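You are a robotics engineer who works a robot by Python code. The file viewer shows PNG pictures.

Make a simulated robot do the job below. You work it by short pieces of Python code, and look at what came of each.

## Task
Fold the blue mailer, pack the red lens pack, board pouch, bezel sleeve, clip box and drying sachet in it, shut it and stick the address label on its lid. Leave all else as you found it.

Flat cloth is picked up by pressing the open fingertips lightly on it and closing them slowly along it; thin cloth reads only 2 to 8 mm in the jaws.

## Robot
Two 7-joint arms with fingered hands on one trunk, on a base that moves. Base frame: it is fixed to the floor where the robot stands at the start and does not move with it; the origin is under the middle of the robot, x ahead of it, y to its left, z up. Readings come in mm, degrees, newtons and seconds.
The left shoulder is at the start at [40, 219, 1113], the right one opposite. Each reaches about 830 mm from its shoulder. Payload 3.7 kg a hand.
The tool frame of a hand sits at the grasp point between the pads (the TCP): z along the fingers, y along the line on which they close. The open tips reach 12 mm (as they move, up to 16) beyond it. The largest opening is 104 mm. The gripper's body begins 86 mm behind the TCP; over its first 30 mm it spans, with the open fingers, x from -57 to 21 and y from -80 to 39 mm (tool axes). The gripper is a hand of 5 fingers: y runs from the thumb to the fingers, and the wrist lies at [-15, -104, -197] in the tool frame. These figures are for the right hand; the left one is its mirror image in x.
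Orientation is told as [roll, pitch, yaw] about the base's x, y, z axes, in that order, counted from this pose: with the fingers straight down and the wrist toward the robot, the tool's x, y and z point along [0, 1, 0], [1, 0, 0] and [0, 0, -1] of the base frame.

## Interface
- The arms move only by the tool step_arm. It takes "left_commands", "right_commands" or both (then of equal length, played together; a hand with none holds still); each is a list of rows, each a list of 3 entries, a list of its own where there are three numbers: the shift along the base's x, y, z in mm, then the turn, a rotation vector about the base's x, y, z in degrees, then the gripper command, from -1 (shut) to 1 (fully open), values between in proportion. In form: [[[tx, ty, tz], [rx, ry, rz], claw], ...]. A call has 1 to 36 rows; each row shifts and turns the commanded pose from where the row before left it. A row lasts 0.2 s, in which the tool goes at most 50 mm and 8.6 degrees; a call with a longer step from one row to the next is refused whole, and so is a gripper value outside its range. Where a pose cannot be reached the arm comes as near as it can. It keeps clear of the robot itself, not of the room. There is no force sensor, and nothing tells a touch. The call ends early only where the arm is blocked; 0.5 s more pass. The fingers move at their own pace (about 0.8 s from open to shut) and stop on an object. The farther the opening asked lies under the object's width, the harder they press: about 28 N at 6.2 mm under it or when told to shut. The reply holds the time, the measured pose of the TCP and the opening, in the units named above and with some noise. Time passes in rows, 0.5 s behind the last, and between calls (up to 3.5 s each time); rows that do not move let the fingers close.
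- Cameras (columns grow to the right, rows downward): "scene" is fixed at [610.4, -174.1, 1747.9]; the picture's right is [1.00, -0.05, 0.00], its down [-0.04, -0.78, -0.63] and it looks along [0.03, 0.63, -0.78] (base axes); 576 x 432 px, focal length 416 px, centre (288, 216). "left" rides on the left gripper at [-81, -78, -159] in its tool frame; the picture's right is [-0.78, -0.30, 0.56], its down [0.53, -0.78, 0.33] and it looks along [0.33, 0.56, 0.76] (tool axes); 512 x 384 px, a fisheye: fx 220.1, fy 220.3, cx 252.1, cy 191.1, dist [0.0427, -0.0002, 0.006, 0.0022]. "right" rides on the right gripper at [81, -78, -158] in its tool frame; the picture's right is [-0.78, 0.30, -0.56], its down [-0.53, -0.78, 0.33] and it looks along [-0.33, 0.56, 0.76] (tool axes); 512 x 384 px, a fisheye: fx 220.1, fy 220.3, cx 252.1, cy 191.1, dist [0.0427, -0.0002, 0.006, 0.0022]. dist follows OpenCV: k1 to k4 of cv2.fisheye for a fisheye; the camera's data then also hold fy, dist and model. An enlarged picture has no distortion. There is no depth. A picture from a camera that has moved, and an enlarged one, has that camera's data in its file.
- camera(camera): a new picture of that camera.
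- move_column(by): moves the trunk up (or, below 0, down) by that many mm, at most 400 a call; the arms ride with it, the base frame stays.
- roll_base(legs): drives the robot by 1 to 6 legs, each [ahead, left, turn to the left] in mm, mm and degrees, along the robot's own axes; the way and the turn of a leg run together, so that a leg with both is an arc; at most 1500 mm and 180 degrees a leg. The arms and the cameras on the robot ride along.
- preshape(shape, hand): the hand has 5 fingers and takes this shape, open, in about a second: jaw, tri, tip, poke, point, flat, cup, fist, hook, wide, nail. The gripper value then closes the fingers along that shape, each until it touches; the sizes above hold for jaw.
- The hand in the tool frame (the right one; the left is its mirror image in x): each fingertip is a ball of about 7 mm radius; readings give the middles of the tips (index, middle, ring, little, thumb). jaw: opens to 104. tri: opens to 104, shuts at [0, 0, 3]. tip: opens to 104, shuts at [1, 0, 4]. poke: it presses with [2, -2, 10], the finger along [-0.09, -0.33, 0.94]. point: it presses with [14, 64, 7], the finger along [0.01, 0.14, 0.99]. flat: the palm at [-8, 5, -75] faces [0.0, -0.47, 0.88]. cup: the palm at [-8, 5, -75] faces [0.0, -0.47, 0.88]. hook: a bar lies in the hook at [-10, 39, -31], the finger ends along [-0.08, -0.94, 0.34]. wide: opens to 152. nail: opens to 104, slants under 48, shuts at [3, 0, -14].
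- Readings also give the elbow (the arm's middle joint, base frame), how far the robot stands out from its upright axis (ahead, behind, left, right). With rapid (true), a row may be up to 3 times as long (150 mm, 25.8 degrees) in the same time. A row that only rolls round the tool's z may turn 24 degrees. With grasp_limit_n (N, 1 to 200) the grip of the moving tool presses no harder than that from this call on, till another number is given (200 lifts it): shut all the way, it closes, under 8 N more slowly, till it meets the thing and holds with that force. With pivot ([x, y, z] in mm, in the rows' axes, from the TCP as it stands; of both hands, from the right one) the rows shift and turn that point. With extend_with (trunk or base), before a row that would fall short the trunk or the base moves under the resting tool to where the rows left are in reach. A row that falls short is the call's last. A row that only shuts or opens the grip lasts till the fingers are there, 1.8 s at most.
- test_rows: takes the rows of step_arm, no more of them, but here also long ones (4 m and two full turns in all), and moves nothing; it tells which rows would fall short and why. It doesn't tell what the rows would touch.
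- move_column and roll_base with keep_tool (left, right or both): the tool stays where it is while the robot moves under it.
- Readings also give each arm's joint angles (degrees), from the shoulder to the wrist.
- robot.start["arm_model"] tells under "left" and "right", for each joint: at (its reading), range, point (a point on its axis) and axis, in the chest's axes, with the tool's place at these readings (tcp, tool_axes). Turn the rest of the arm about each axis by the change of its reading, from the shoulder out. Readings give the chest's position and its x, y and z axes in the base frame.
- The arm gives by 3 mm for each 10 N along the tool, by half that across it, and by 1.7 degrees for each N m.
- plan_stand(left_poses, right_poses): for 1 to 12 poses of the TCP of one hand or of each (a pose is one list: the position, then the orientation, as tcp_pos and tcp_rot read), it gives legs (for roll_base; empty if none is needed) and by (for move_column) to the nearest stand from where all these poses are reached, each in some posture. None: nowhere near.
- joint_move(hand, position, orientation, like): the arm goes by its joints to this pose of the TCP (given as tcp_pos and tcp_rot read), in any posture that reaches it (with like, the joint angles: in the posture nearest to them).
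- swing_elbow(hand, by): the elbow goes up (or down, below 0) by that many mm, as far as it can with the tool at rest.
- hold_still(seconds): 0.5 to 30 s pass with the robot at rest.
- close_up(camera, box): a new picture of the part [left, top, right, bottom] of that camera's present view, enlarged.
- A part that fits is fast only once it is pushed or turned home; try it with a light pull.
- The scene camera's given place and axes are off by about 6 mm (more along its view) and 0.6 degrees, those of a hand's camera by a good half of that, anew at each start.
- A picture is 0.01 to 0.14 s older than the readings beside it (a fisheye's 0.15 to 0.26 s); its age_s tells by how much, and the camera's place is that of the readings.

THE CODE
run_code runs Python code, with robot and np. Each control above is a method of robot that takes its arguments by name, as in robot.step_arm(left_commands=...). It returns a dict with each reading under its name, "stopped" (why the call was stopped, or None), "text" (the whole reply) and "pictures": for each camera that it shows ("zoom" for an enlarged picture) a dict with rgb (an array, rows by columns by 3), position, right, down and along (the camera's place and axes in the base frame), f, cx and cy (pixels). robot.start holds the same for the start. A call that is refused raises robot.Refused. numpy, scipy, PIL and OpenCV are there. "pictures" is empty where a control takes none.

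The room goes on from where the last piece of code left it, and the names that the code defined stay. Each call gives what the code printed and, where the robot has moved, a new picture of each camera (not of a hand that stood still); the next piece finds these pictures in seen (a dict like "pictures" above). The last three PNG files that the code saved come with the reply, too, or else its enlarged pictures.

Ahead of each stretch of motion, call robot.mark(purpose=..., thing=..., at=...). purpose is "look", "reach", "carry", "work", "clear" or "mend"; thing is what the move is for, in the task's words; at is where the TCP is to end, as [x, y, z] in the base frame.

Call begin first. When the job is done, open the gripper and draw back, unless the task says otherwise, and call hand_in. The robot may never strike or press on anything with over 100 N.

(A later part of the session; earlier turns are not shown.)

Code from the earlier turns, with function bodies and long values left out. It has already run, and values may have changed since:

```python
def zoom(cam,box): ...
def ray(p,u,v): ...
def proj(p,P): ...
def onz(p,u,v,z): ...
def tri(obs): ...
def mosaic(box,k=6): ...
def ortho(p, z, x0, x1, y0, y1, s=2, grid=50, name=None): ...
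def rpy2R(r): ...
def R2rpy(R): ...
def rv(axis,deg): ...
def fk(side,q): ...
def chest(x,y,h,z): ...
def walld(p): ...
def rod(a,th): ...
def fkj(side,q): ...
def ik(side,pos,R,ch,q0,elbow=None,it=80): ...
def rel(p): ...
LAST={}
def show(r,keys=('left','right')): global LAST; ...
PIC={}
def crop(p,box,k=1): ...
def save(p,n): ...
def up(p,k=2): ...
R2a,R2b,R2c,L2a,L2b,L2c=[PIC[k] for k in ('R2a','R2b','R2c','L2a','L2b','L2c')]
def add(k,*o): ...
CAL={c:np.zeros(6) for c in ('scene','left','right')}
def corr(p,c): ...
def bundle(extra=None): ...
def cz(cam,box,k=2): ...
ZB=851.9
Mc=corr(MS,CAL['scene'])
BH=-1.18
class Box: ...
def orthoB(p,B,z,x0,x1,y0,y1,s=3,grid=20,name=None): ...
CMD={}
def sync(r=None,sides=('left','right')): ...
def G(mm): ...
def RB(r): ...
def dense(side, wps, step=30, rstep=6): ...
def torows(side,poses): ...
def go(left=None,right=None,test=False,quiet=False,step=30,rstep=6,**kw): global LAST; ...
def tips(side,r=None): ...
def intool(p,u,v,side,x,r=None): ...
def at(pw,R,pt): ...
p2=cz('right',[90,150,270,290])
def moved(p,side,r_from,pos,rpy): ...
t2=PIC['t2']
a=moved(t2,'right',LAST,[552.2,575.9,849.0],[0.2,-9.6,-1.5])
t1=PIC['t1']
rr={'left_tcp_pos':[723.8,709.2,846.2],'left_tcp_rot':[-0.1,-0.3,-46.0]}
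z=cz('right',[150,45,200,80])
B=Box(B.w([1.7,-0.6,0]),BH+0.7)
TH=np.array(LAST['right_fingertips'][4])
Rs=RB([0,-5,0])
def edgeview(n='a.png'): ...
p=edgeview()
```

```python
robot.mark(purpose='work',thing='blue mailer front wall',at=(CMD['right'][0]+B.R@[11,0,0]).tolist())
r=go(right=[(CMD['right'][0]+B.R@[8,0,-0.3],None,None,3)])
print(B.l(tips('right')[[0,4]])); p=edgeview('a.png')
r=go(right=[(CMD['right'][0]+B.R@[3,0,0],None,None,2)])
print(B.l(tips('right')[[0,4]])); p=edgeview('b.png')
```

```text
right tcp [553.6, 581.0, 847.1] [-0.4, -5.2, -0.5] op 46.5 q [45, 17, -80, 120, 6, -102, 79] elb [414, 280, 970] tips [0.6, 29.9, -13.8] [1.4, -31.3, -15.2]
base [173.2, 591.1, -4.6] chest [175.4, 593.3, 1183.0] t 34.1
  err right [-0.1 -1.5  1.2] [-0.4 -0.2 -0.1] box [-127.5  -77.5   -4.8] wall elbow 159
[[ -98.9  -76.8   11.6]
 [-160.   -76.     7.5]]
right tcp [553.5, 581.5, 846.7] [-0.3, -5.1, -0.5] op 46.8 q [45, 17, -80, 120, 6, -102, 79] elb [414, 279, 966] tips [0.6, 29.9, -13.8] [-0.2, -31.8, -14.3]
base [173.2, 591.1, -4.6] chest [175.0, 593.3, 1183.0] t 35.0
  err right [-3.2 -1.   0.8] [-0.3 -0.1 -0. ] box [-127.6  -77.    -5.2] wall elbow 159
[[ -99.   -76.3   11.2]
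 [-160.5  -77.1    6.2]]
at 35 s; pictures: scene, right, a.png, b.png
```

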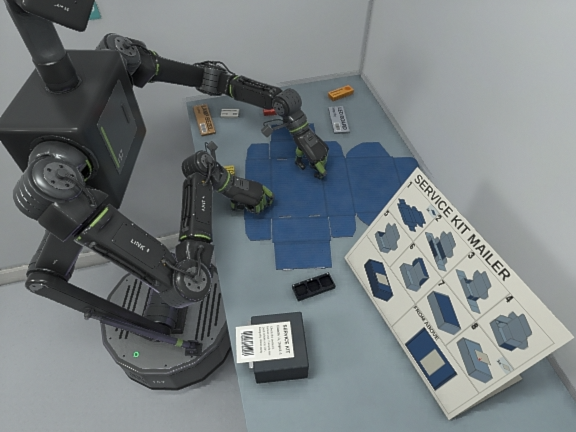

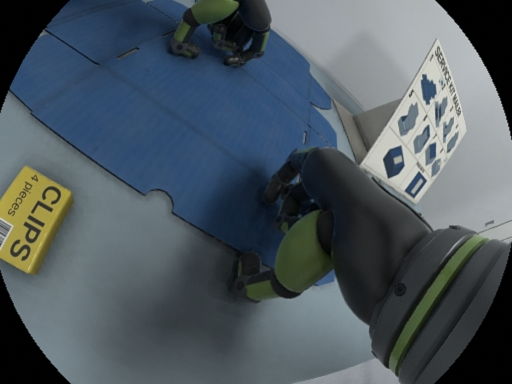

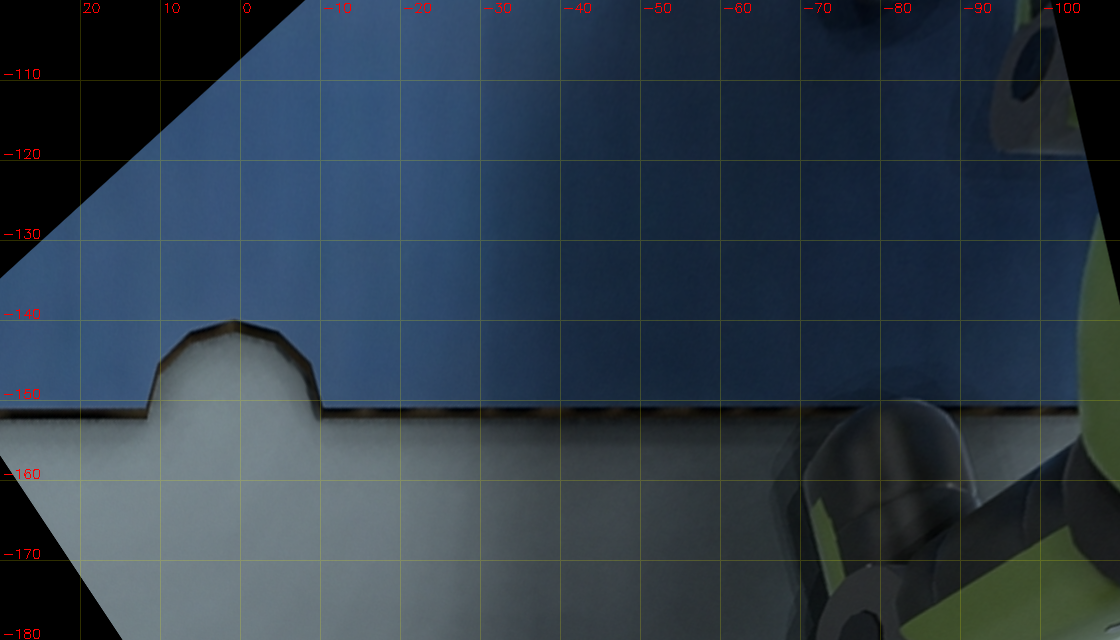

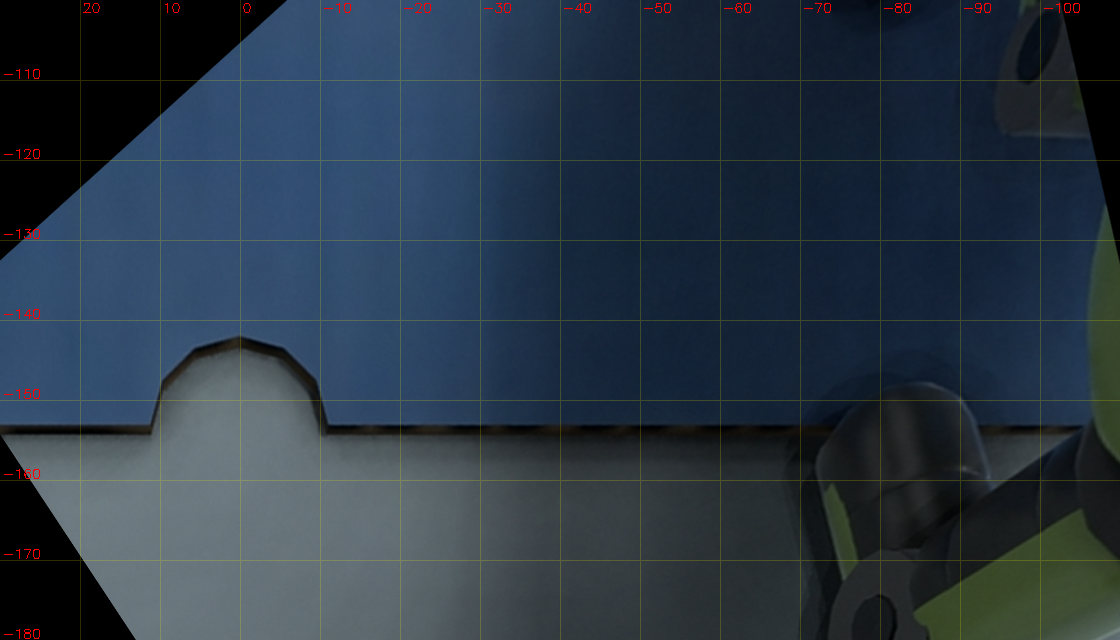

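```python
J=TH+np.array([0,4.3,6.1])
j0=B.l(CMD['right'][0]+CMD['right'][1]@J); print(j0)
def fwp(th,tilt,r,Y=-75,pt=None):
    R=RB([0,-tilt,0]); t=np.radians(th)
    return (at(B.w([-76.5-r*np.cos(t),Y,r*np.sin(t)-0.5]),R,J if pt is None else pt),R,None,1)
r0=-76.5-j0[0]
w=[fwp(0.5,8,r0-0.7),fwp(2.5,12,r0-0.7),fwp(5,16,r0-0.5),fwp(8,20,r0),fwp(11,24,r0),fwp(14,26,r0)]
go(right=w,test=True)
robot.mark(purpose='work',thing='blue mailer front wall',at=w[-1][0].tolist())
r=go(right=w); print(B.l(tips('right')[[0,4]]))
PIC['t2']=cz('right',[190,200,320,330]); save(PIC['t2'],'b.png')
save(cz('scene',[215,135,335,275]),'a.png')
```

```text
[-151.2  -75.    -0.7]
6 every row is in reach
right fingertips at the last pose, as now bent (base frame): [[579.0, 583.0, 900.0], [534.0, 573.0, 915.0], [527.0, 557.0, 922.0], [524.0, 546.0, 927.0], [524.0, 582.0, 873.0]]
right tcp [559.6, 582.2, 874.7] [-0.1, -26.2, -0.5] op 46.5 q [45, 17, -92, 125, -19, -104, 85] elb [412, 279, 962] tips [0.6, 29.9, -13.8] [1.4, -31.2, -15.1]
base [173.3, 591.1, -4.6] chest [175.7, 593.3, 1182.8] t 36.7
  err right [ 0.6 -0.3  0.6] [-0.1 -0.2 -0.1] box [-121.5  -76.3   22.8] wall elbow 159
[[-100.7  -75.6   48.4]
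 [-156.1  -74.8   22.6]]
at 37 s; pictures: scene, right, b.png, a.png
```

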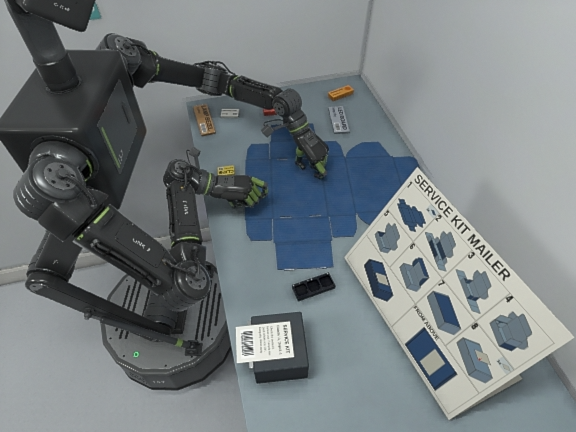

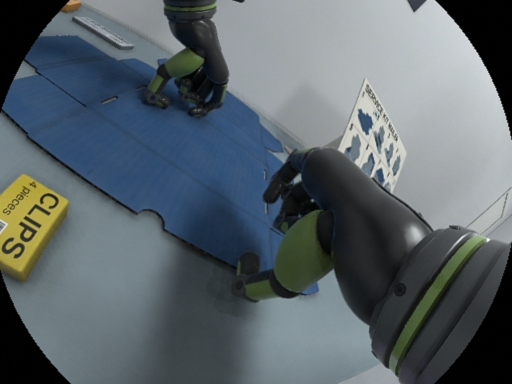

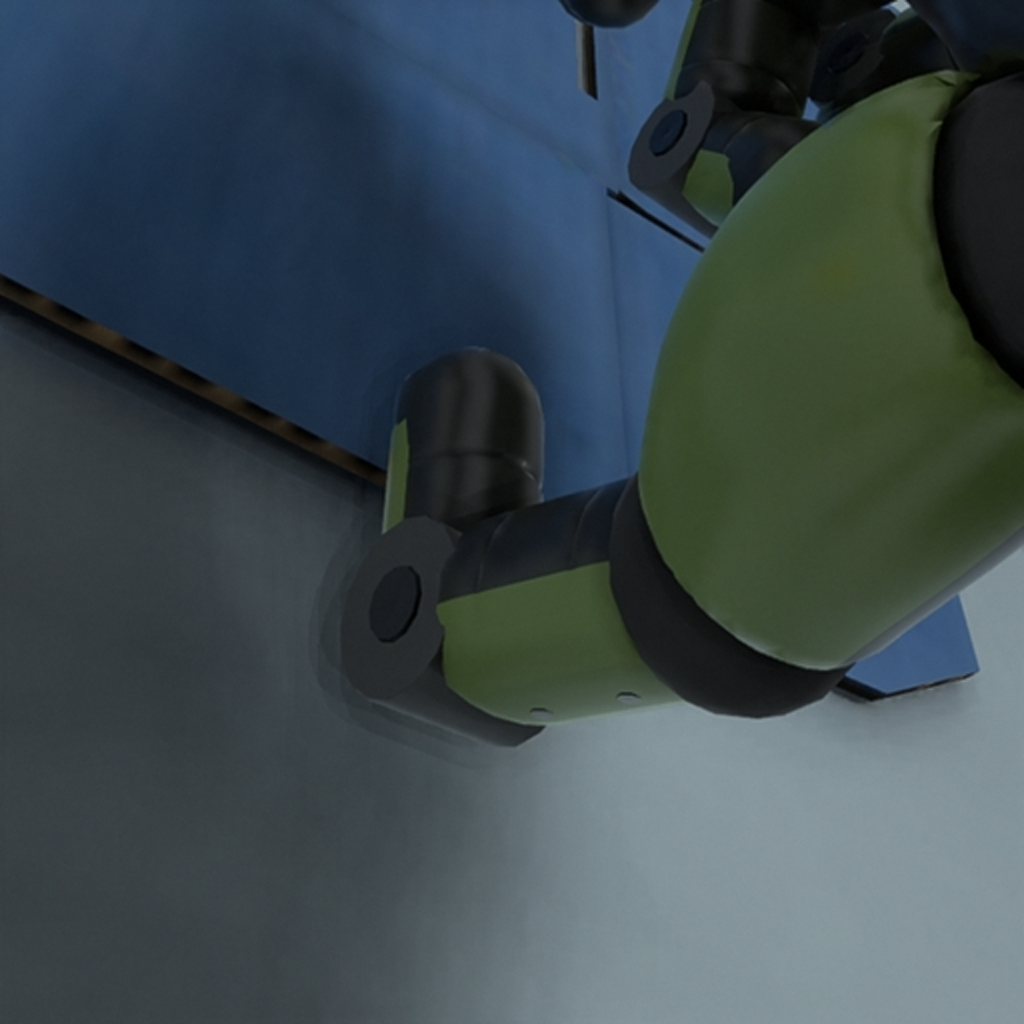

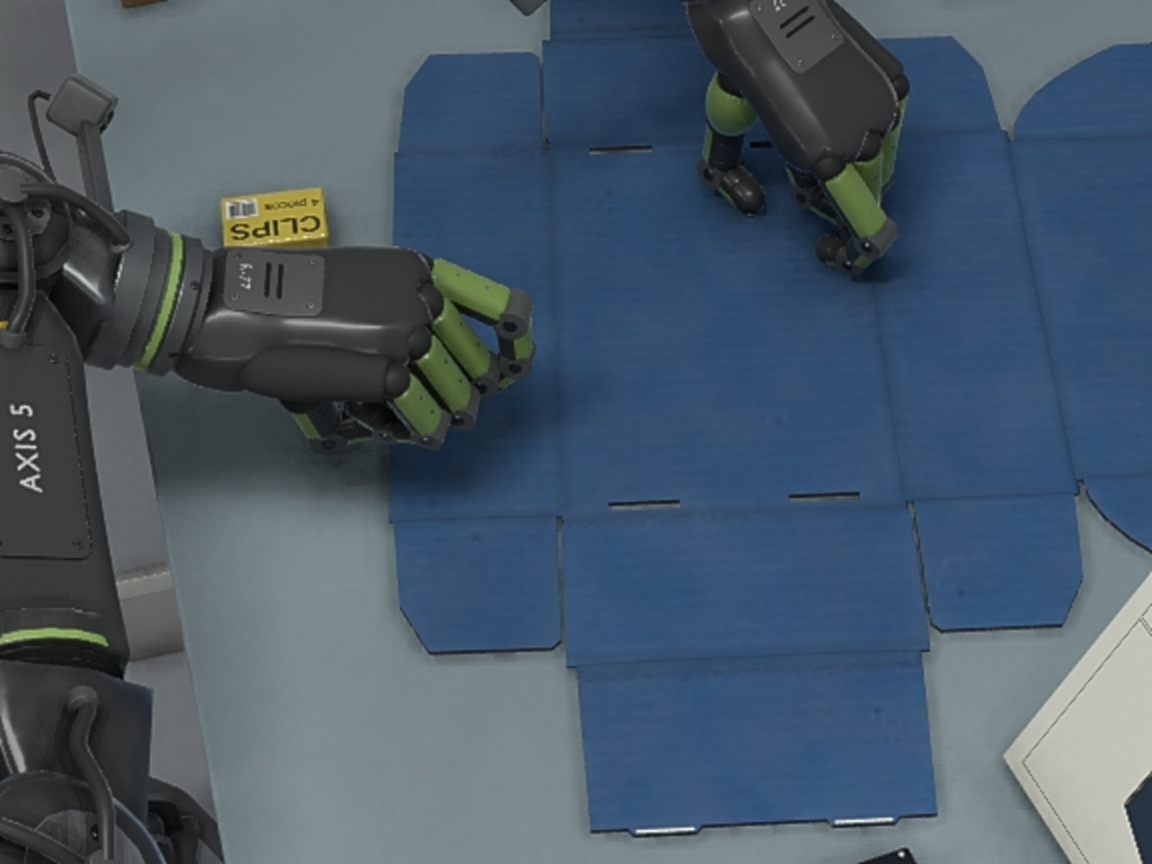

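```python
Mn=corr(mosaic([228,110,420,290]),CAL['scene'])
_=orthoB(Mn,B,0,-170,170,-300,300,s=3,name='o.png')
z=cz('right',[125,190,185,250]); save(z,'a.png'); PIC['edge']=z
```

```text
2495.9 -216.0 -12.0 -216 -12
at 37 s; pictures: o.png, a.png
```

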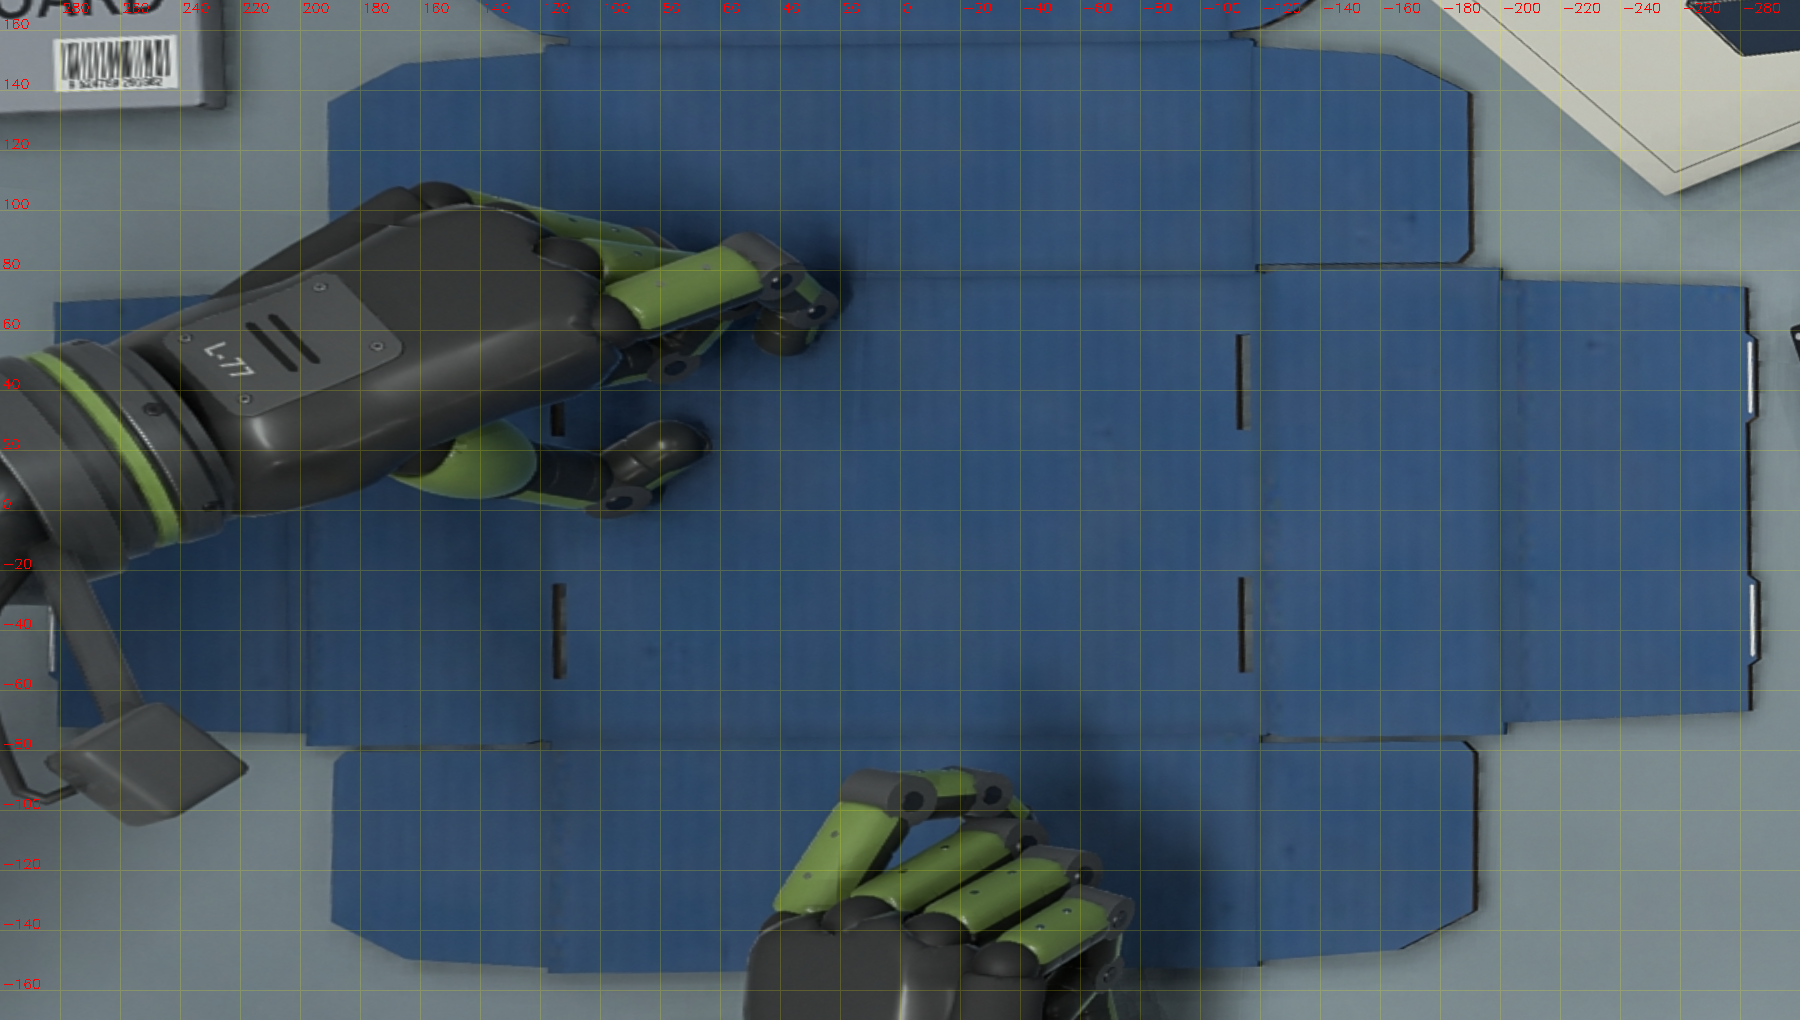

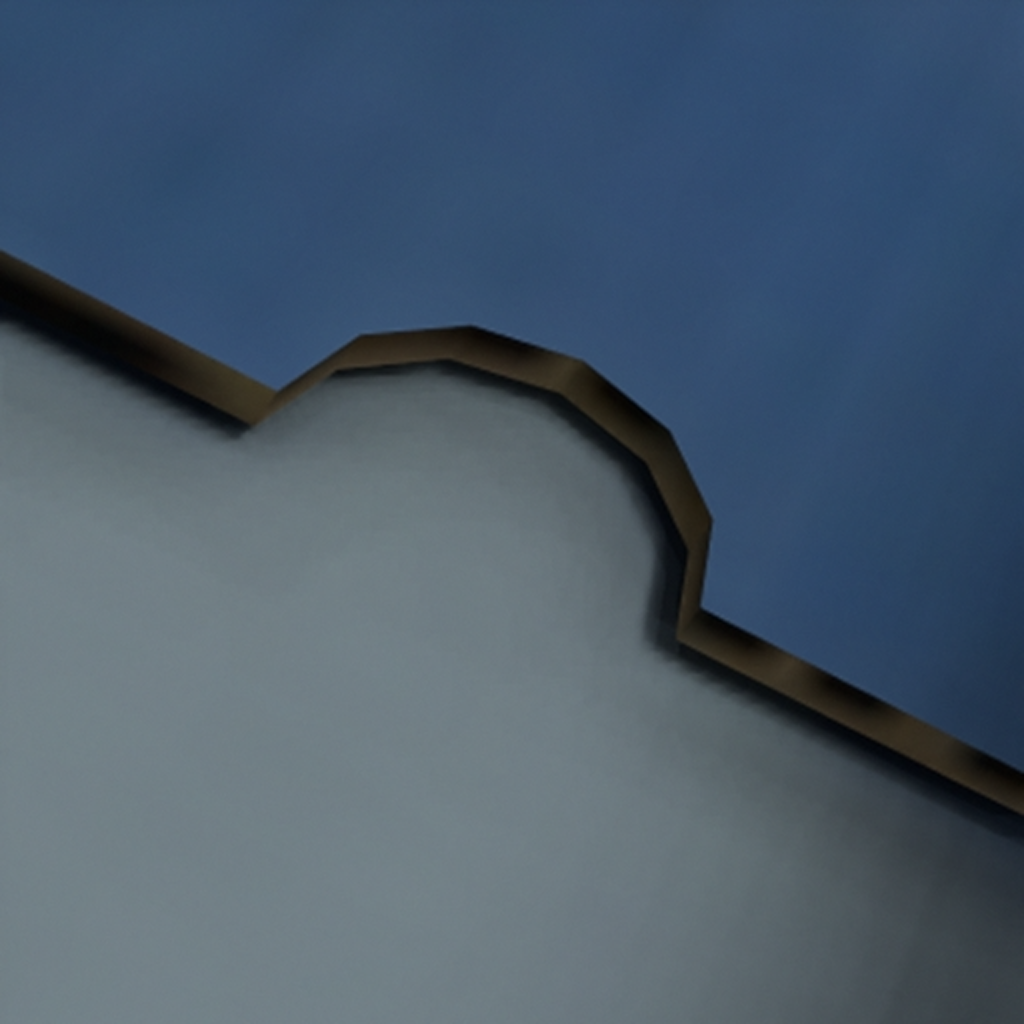

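```python
z=PIC['edge']
for top,bot,sh in (((700,607),(678,640),(670,655)),((273,391),(254,424),(243,436))):
    P=onz(z,*top,ZB)
    for q in (bot,sh):
        hs=np.arange(0,5,0.05); e=[np.linalg.norm(proj(z,P-[0,0,h])-q) for h in hs]; print(B.l(P),hs[np.argmin(e)],min(e))
# thumb seen by scene, left hand, for nail geometry
z=cz('right',[140,75,180,115]); save(z,'a.png'); PIC['ln']=z
print(proj(z,tips('left')[[0,4]]), z['position'], B.l(z['position']))
z=cz('right',[178,85,218,125]); save(z,'b.png'); PIC['ln2']=z
```

```text
[-150.9  -12.5    0. ] 2.9000000000000004 3.3713575716077058
[-150.9  -12.5    0. ] 4.1000000000000005 6.4651396239744425
[-151.2   10.2    0. ] 2.7 1.955637385305378
[-151.2   10.2    0. ] 3.8000000000000003 0.8537447696034092
[[1247.8  951.8]
 [ 665.4  716.9]] [420.1 662.9 979. ] [-261.6    3.3  127.1]
at 37 s; pictures: a.png, b.png
```

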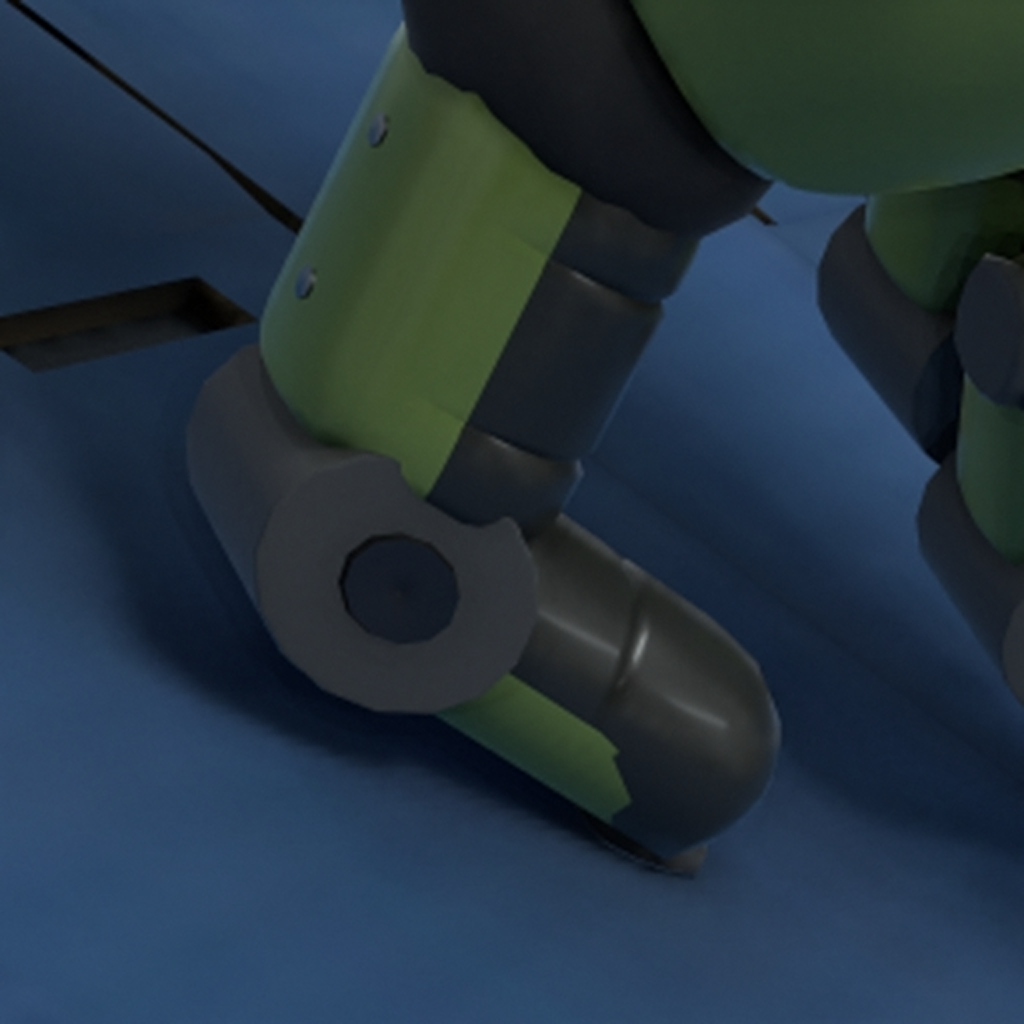

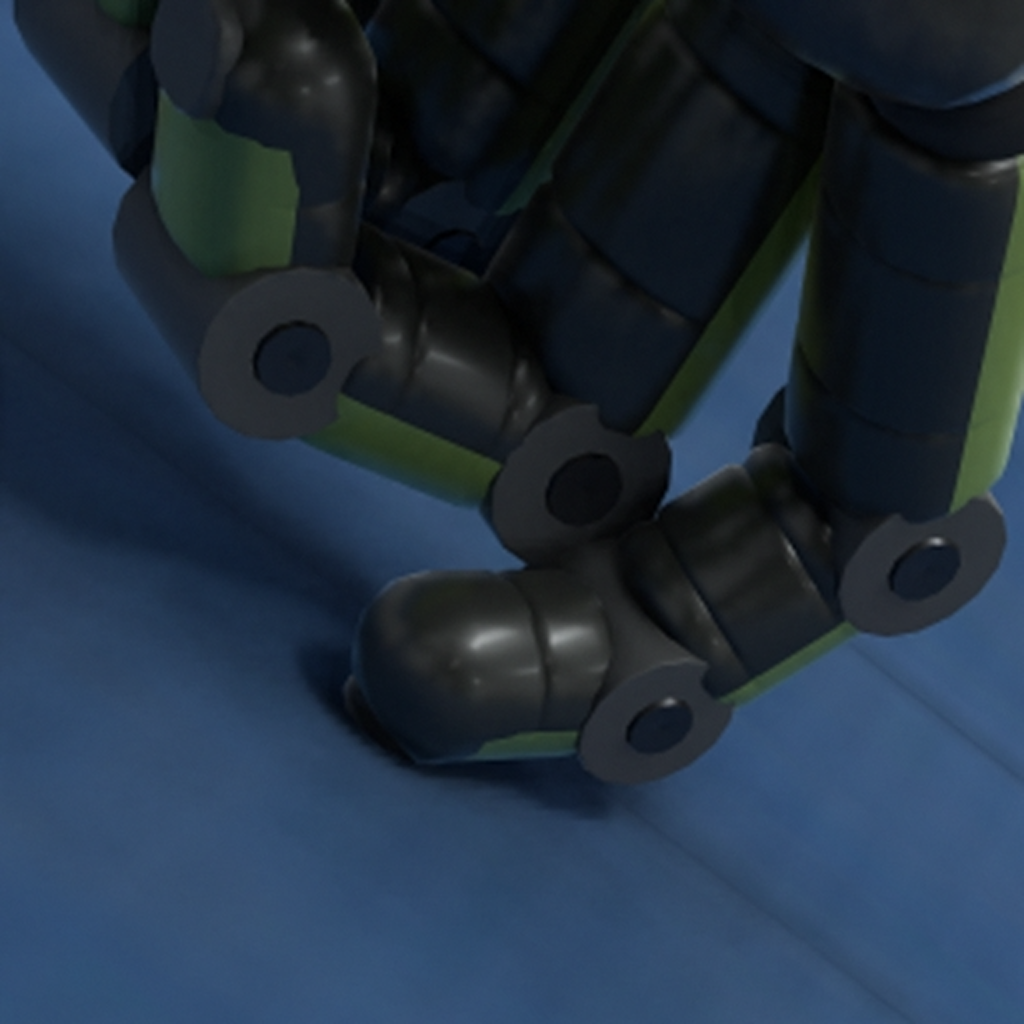

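```python
rr={'right_tcp_pos':[556.7,552.0,1000.8],'right_tcp_rot':[0.1,-19.9,9.6]}
q=corr(R2b,CAL['right'])
for n,u,v,x in (('IP',590,593,10),('ball',552,660,0),('nail tip',517,712,0),('nail root',585,720,2),('MP',790,545,0),('idx ball',765,58,0),('idx DIP',772,25,8),('idx PIP',820,8,12)):
    print(n,intool(q,u,v,'right',x,rr))
q=corr(R2c,CAL['right']); rr={'left_tcp_pos':[699.6,692.5,1010.3],'left_tcp_rot':[0.3,0.1,-30.0]}
for n,u,v,x in (('IP',400,75,-10),('ball',318,125,0),('nail',272,112,0),('idx ball',692,255,0),('idx DIP',729,230,-8),('idx PIP',771,158,-12)):
    print('L',n,intool(q,u,v,'left',x,rr))
z=PIC['ln']; d=np.linalg.norm(tips('left')[4]-z['position']); print(z['f'],z['cx'],z['cy'],d)
a=ray(z,779,735)[1]; b=ray(z,665,855)[1]; c=ray(z,664,735)[1]; e=ray(z,697,876)[1]
print([np.arccos(c@v)*d for v in (a,b,e)])
```

```text
IP [ 10.  -54.9 -18.2]
ball [  0.  -61.2   5.7]
nail tip [  0.  -68.8  10.8]
nail root [  2.  -68.1 -13.2]
MP [  0.  -45.  -44.4]
idx ball [ 0.  58.4  5.6]
idx DIP [ 8.  54.2 -8.4]
idx PIP [ 12.   42.7 -31.7]
L IP [-10.  -55.  -17.4]
L ball [  0.  -59.1   3.2]
L nail [  0.  -68.6   3.7]
L idx ball [ 0.  57.4  3.7]
L idx DIP [ -8.   54.2 -11.1]
L idx PIP [-12.   46.1 -35.1]
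3820.0 2338.0 2414.0 316.07431059291645
[np.float64(7.574099439371778), np.float64(7.893299456490805), np.float64(9.229973493089796)]
at 37 s; pictures: none, as the robot has not moved
```

```python
B=Box(B.w([1.1,-0.55,0]),B.h+0.49)
TO=np.array([0.1,-59.9,2.0]); Rs=RB([0,-5,0]); Y0=-55
robot.mark(purpose='mend',thing='blue mailer front wall',at=at(B.w([-164,Y0,4]),Rs,TO).tolist())
r=go(right=[(B.w([-108,-65,36]),RB([0,-12,0]),1.0,4),(at(B.w([-165,Y0,12]),Rs,TO),Rs,None,2),(at(B.w([-164.5,Y0,3.6]),Rs,TO),Rs,None,3)])
print(B.l(tips('right')[[0,4]]))
def edgeview(n='a.png'):
    p2=cz('right',[120,205,290,345]); _=orthoB(p2,B,0,-180,-120,-90,30,s=8,grid=10,name=n); return p2
p=edgeview()
```

```text
right tcp [577.7, 600.4, 862.3] [-0.3, -5.3, -0.1] op 91.6 q [47, 13, -77, 116, 8, -102, 76] elb [429, 303, 975] tips [0.7, 58.3, 2.2] [0.0, -59.2, 0.8]
base [173.2, 591.1, -4.6] chest [175.7, 593.5, 1183.3] t 39.0
  err right [-0.1 -1.4 -0.4] [-0.3 -0.3 -0.1] box [-105.1  -56.5   10.4] wall elbow 159
[[ -46.9  -55.9   13.6]
 [-164.   -56.3    4.1]]
at 39 s; pictures: scene, right, a.png
```

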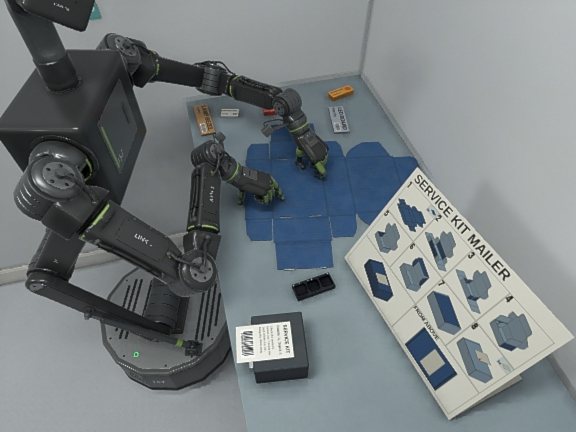

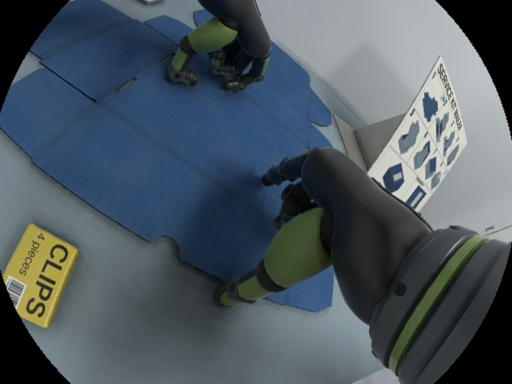

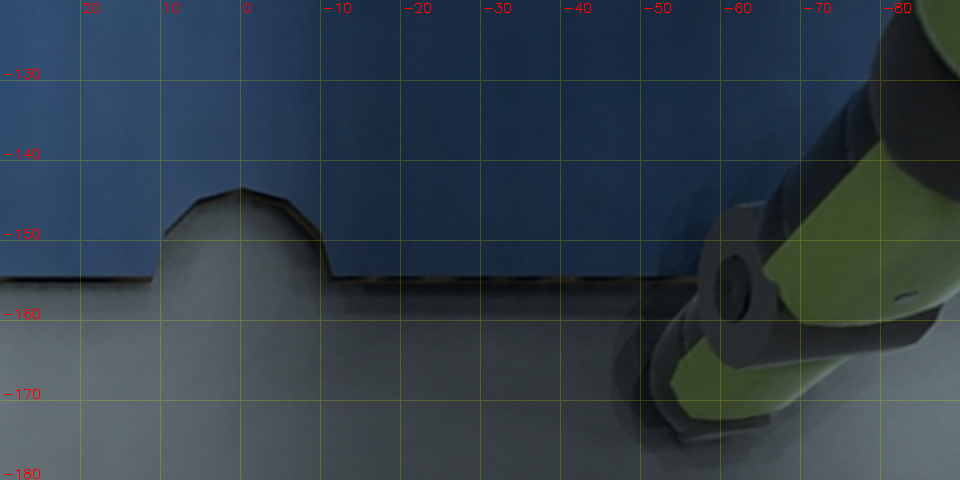

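```python
robot.mark(purpose='work',thing='blue mailer front wall',at=(CMD['right'][0]+[7,0,8]).tolist())
r=go(right=[(at(B.w([-157.0,Y0,3.2]),Rs,TO),Rs,None,3)]); print(B.l(tips('right')[[0,4]]))
p=edgeview('a.png')
def ballp(X,z,tilt,Y=None,n=1):
    R=RB([0,-tilt,0]); return (at(B.w([X,Y0 if Y is None else Y,z]),R,TO),R,None,n)
r=go(right=[ballp(-157,4.2,10),ballp(-157.2,5.2,15),ballp(-157.3,6.4,20),ballp(-157.3,8,24)]); print(B.l(tips('right')[[0,4]]))
save(cz('right',[120,205,290,345]),'b.png')
def earview(n='c.png'):
    p=cz('scene',[236,200,300,248]); _=orthoB(p,B,0,-165,-60,-210,-100,s=8,grid=10,name=n)
earview()
```

```text
right tcp [584.6, 599.3, 862.4] [-0.1, -5.0, 0.1] op 90.0 q [47, 13, -76, 114, 9, -101, 75] elb [429, 303, 977] tips [0.7, 58.3, 2.2] [0.0, -59.2, 0.8]
base [173.2, 591.1, -4.6] chest [175.2, 593.4, 1183.2] t 40.5
  err right [-0.7 -2.5  0.1] [-0.1 -0.   0.1] box [-98.2 -57.6  10.5] wall elbow 159
[[ -39.9  -56.8   13.4]
 [-157.1  -57.7    4.5]]
right tcp [580.1, 599.6, 887.1] [-0.4, -24.4, 0.1] op 91.3 q [47, 14, -88, 121, -14, -103, 82] elb [426, 297, 970] tips [0.7, 58.3, 2.2] [-0.5, -57.6, 2.6]
base [173.3, 591.1, -4.6] chest [175.8, 593.4, 1183.1] t 42.4
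  err right [ 0.7 -2.2  1. ] [-0.4 -0.4 -0.1] box [-102.7  -57.3   35.2] wall elbow 159
[[ -48.7  -56.5   57.3]
 [-154.1  -57.9    9. ]]
at 43 s; pictures: scene, right, a.png, b.png, c.png
```

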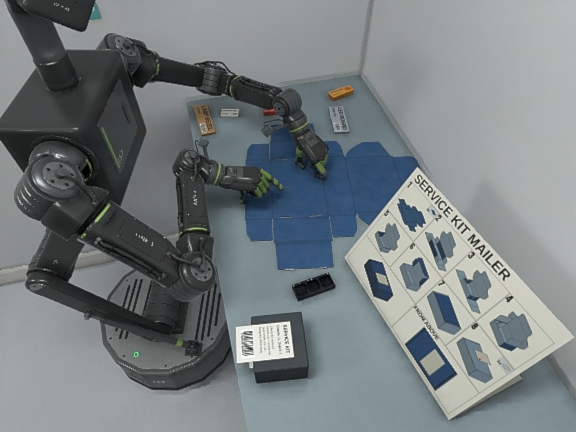

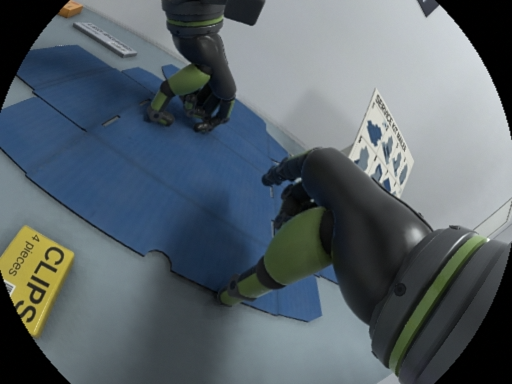

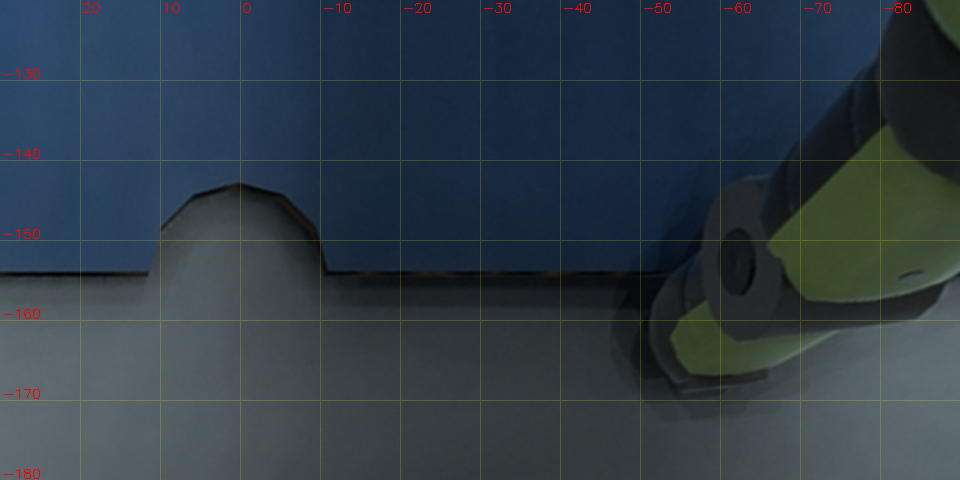

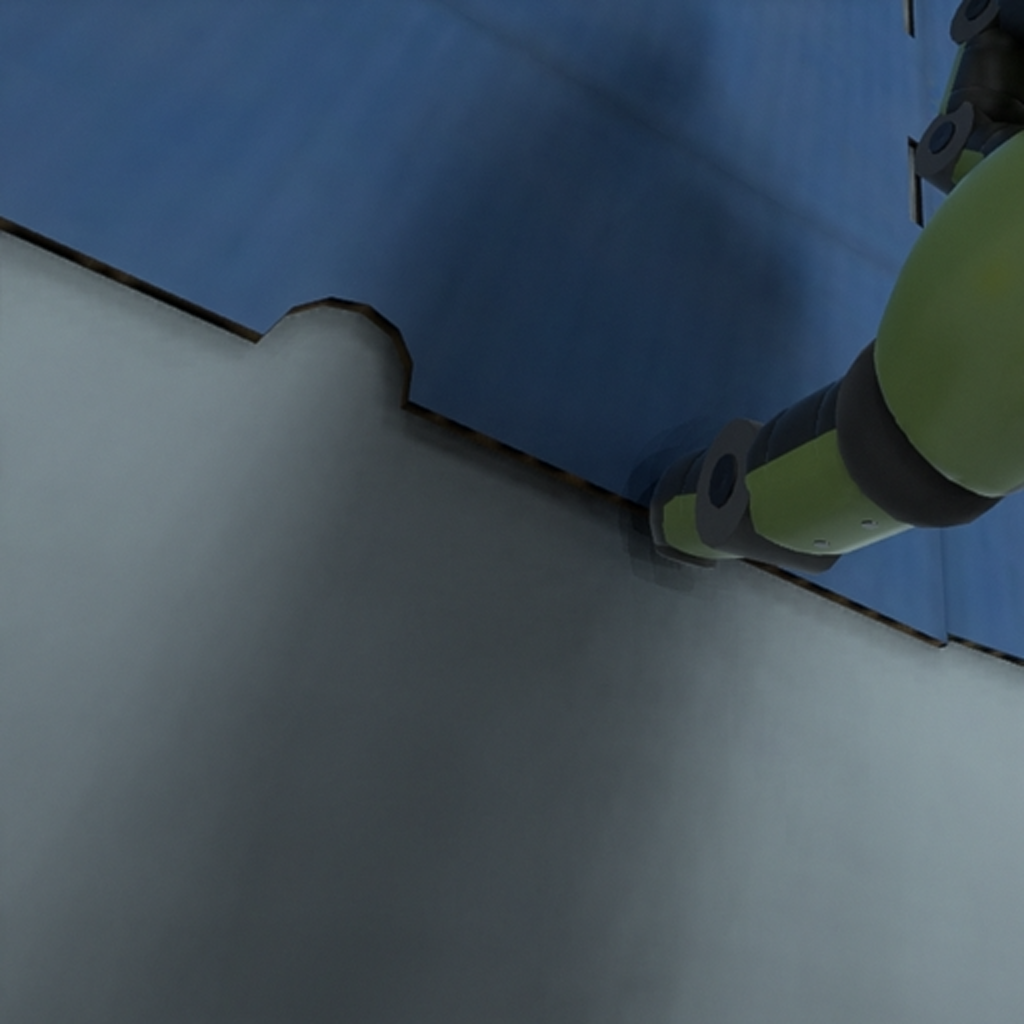

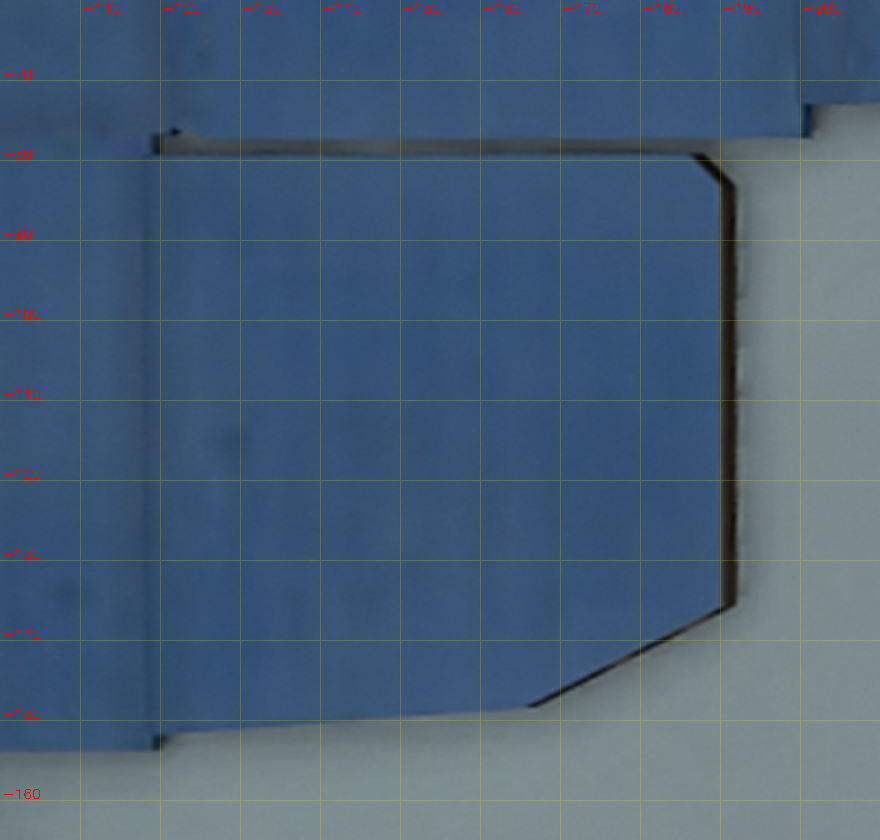

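```python
Lraw=corr(robot.camera(camera='left')['pictures']['left'],CAL['left'])
u,v=proj(Lraw,tips('right')[0]); print(u,v)
z=cz('left',[int(u-28),int(v-28),int(u+28),int(v+28)]); save(z,'a.png'); PIC['ri']=z
print(proj(z,tips('right')[0]))
u,v=proj(Mc,tips('right')[0])/6+[180,60]
z=cz('scene',[int(u-32),int(v-24),int(u+32),int(v+24)]); save(z,'b.png'); PIC['ri2']=z
print(proj(z,tips('right')[0]))
save(up(Lraw),'c.png')
```

```text
374.32858020163286 63.26374092229969
[445.  586.7]
[590.6 440.9]
at 46 s; pictures: a.png, b.png, c.png
```

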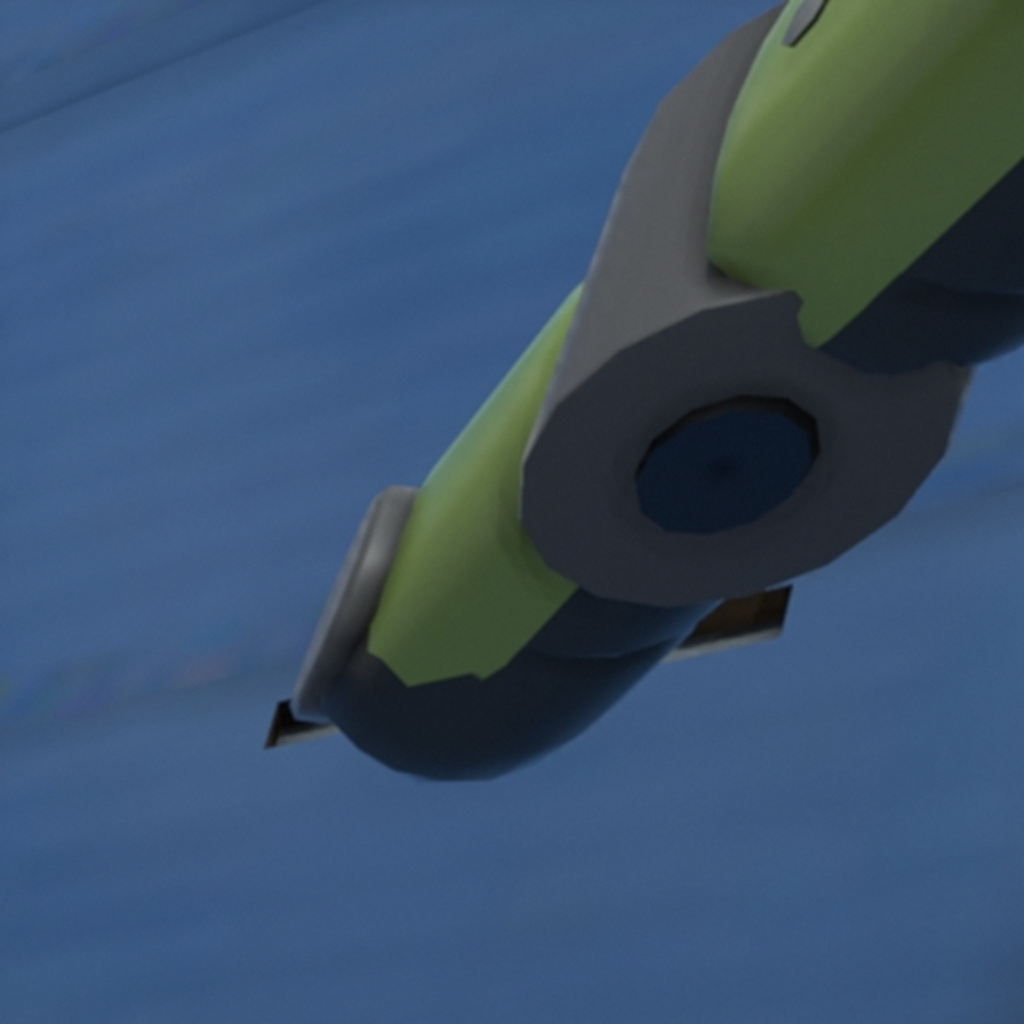

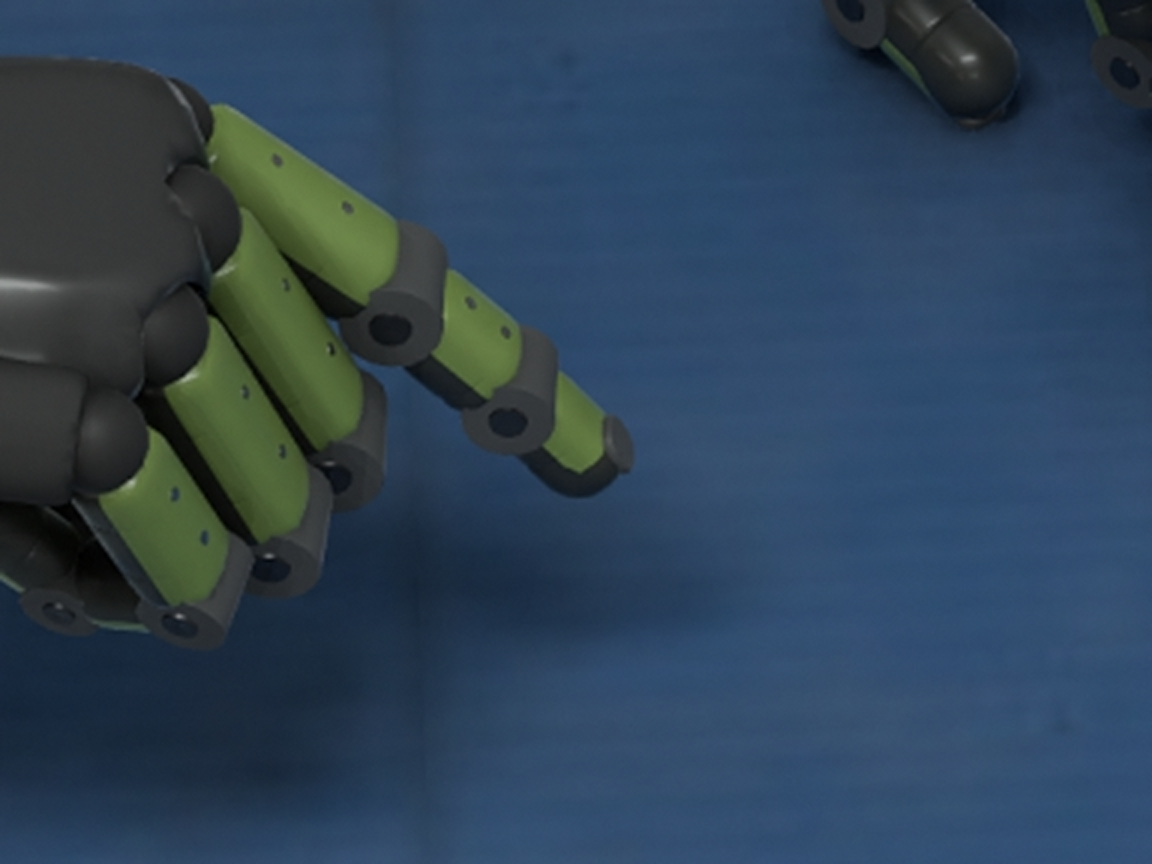

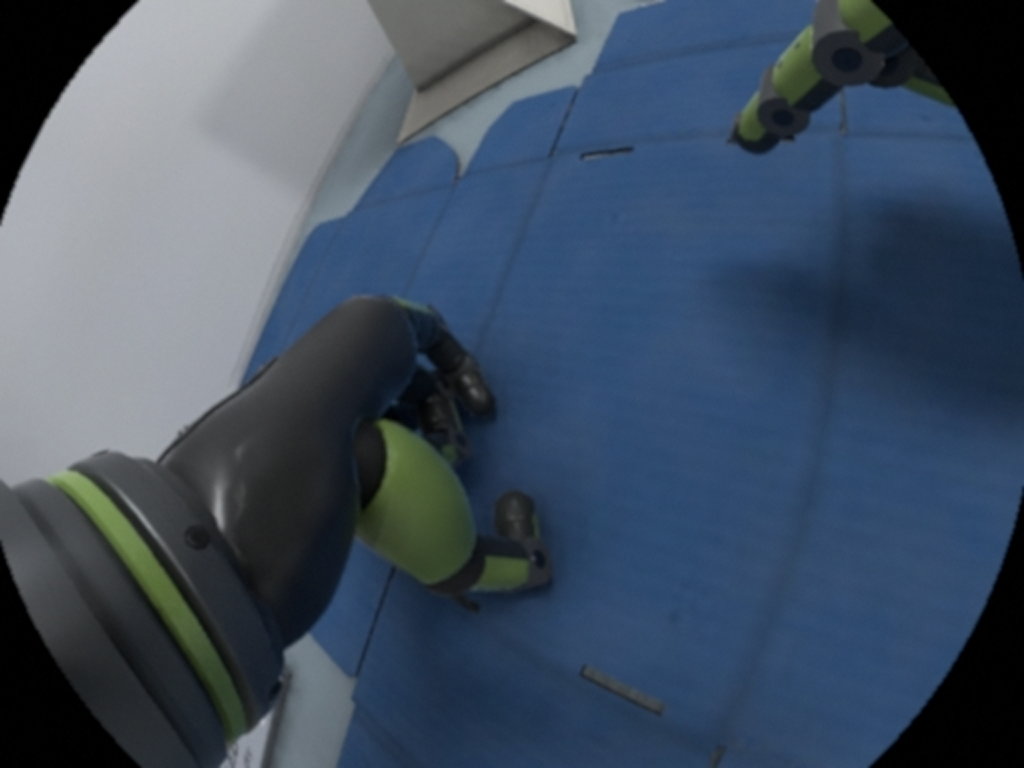

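```python
a,b=PIC['ri'],PIC['ri2']
Rr=rpy2R(LAST['right_tcp_rot'])
c=tri([(a,483,615),(b,583,455)]); print(c)
def off(p,c0,uv,x):
    o,d=ray(p,*c0); s=np.linalg.norm(tips('right')[0]-o); C=o+d*s
    o,d=ray(p,*uv); o=Rr.T@(o-C); d=Rr.T@d
    return o+d*(x-o[0])/d[0]
for x in (0,2,4): print('a tip',x,off(a,(483,615),(303,716),x),'root',off(a,(483,615),(395,488),x))
for x in (0,-2,-4): print('b tip',x,off(b,(583,455),(628,470),x),'root',off(b,(583,455),(612,417),x))
print('DIP',off(a,(483,615),(725,468),8.5),off(b,(583,455),(507,423),-8.5))
s=np.linalg.norm(tips('right')[0]-a['position']); print('r',s*np.arccos(ray(a,483,615)[1]@ray(a,470,780)[1]), np.linalg.norm(tips('right')[0]-b['position'])*np.arccos(ray(b,583,455)[1]@ray(b,583,497)[1]))
```

```text
(array([632.8, 599.8, 906.7]), [array([-1.7,  0.4]), array([-0.5,  0.1])])
a tip 0 [0.  5.7 6.4] root [ 0.   6.1 -5.8]
a tip 2 [2.  6.  4.5] root [ 2.   6.4 -7.5]
a tip 4 [4.  6.2 2.6] root [ 4.   6.6 -9.1]
b tip 0 [0.  4.6 6.2] root [ 0.   7.5 -5.6]
b tip -2 [-2.   5.5  4.2] root [-2.   8.3 -7.5]
b tip -4 [-4.   6.3  2.2] root [-4.   9.2 -9.5]
DIP [  8.5  -4.4 -14.7] [ -8.5  -3.5 -20.1]
r 6.941025601957818 6.378451882445807
at 46 s; pictures: none, as the robot has not moved
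```

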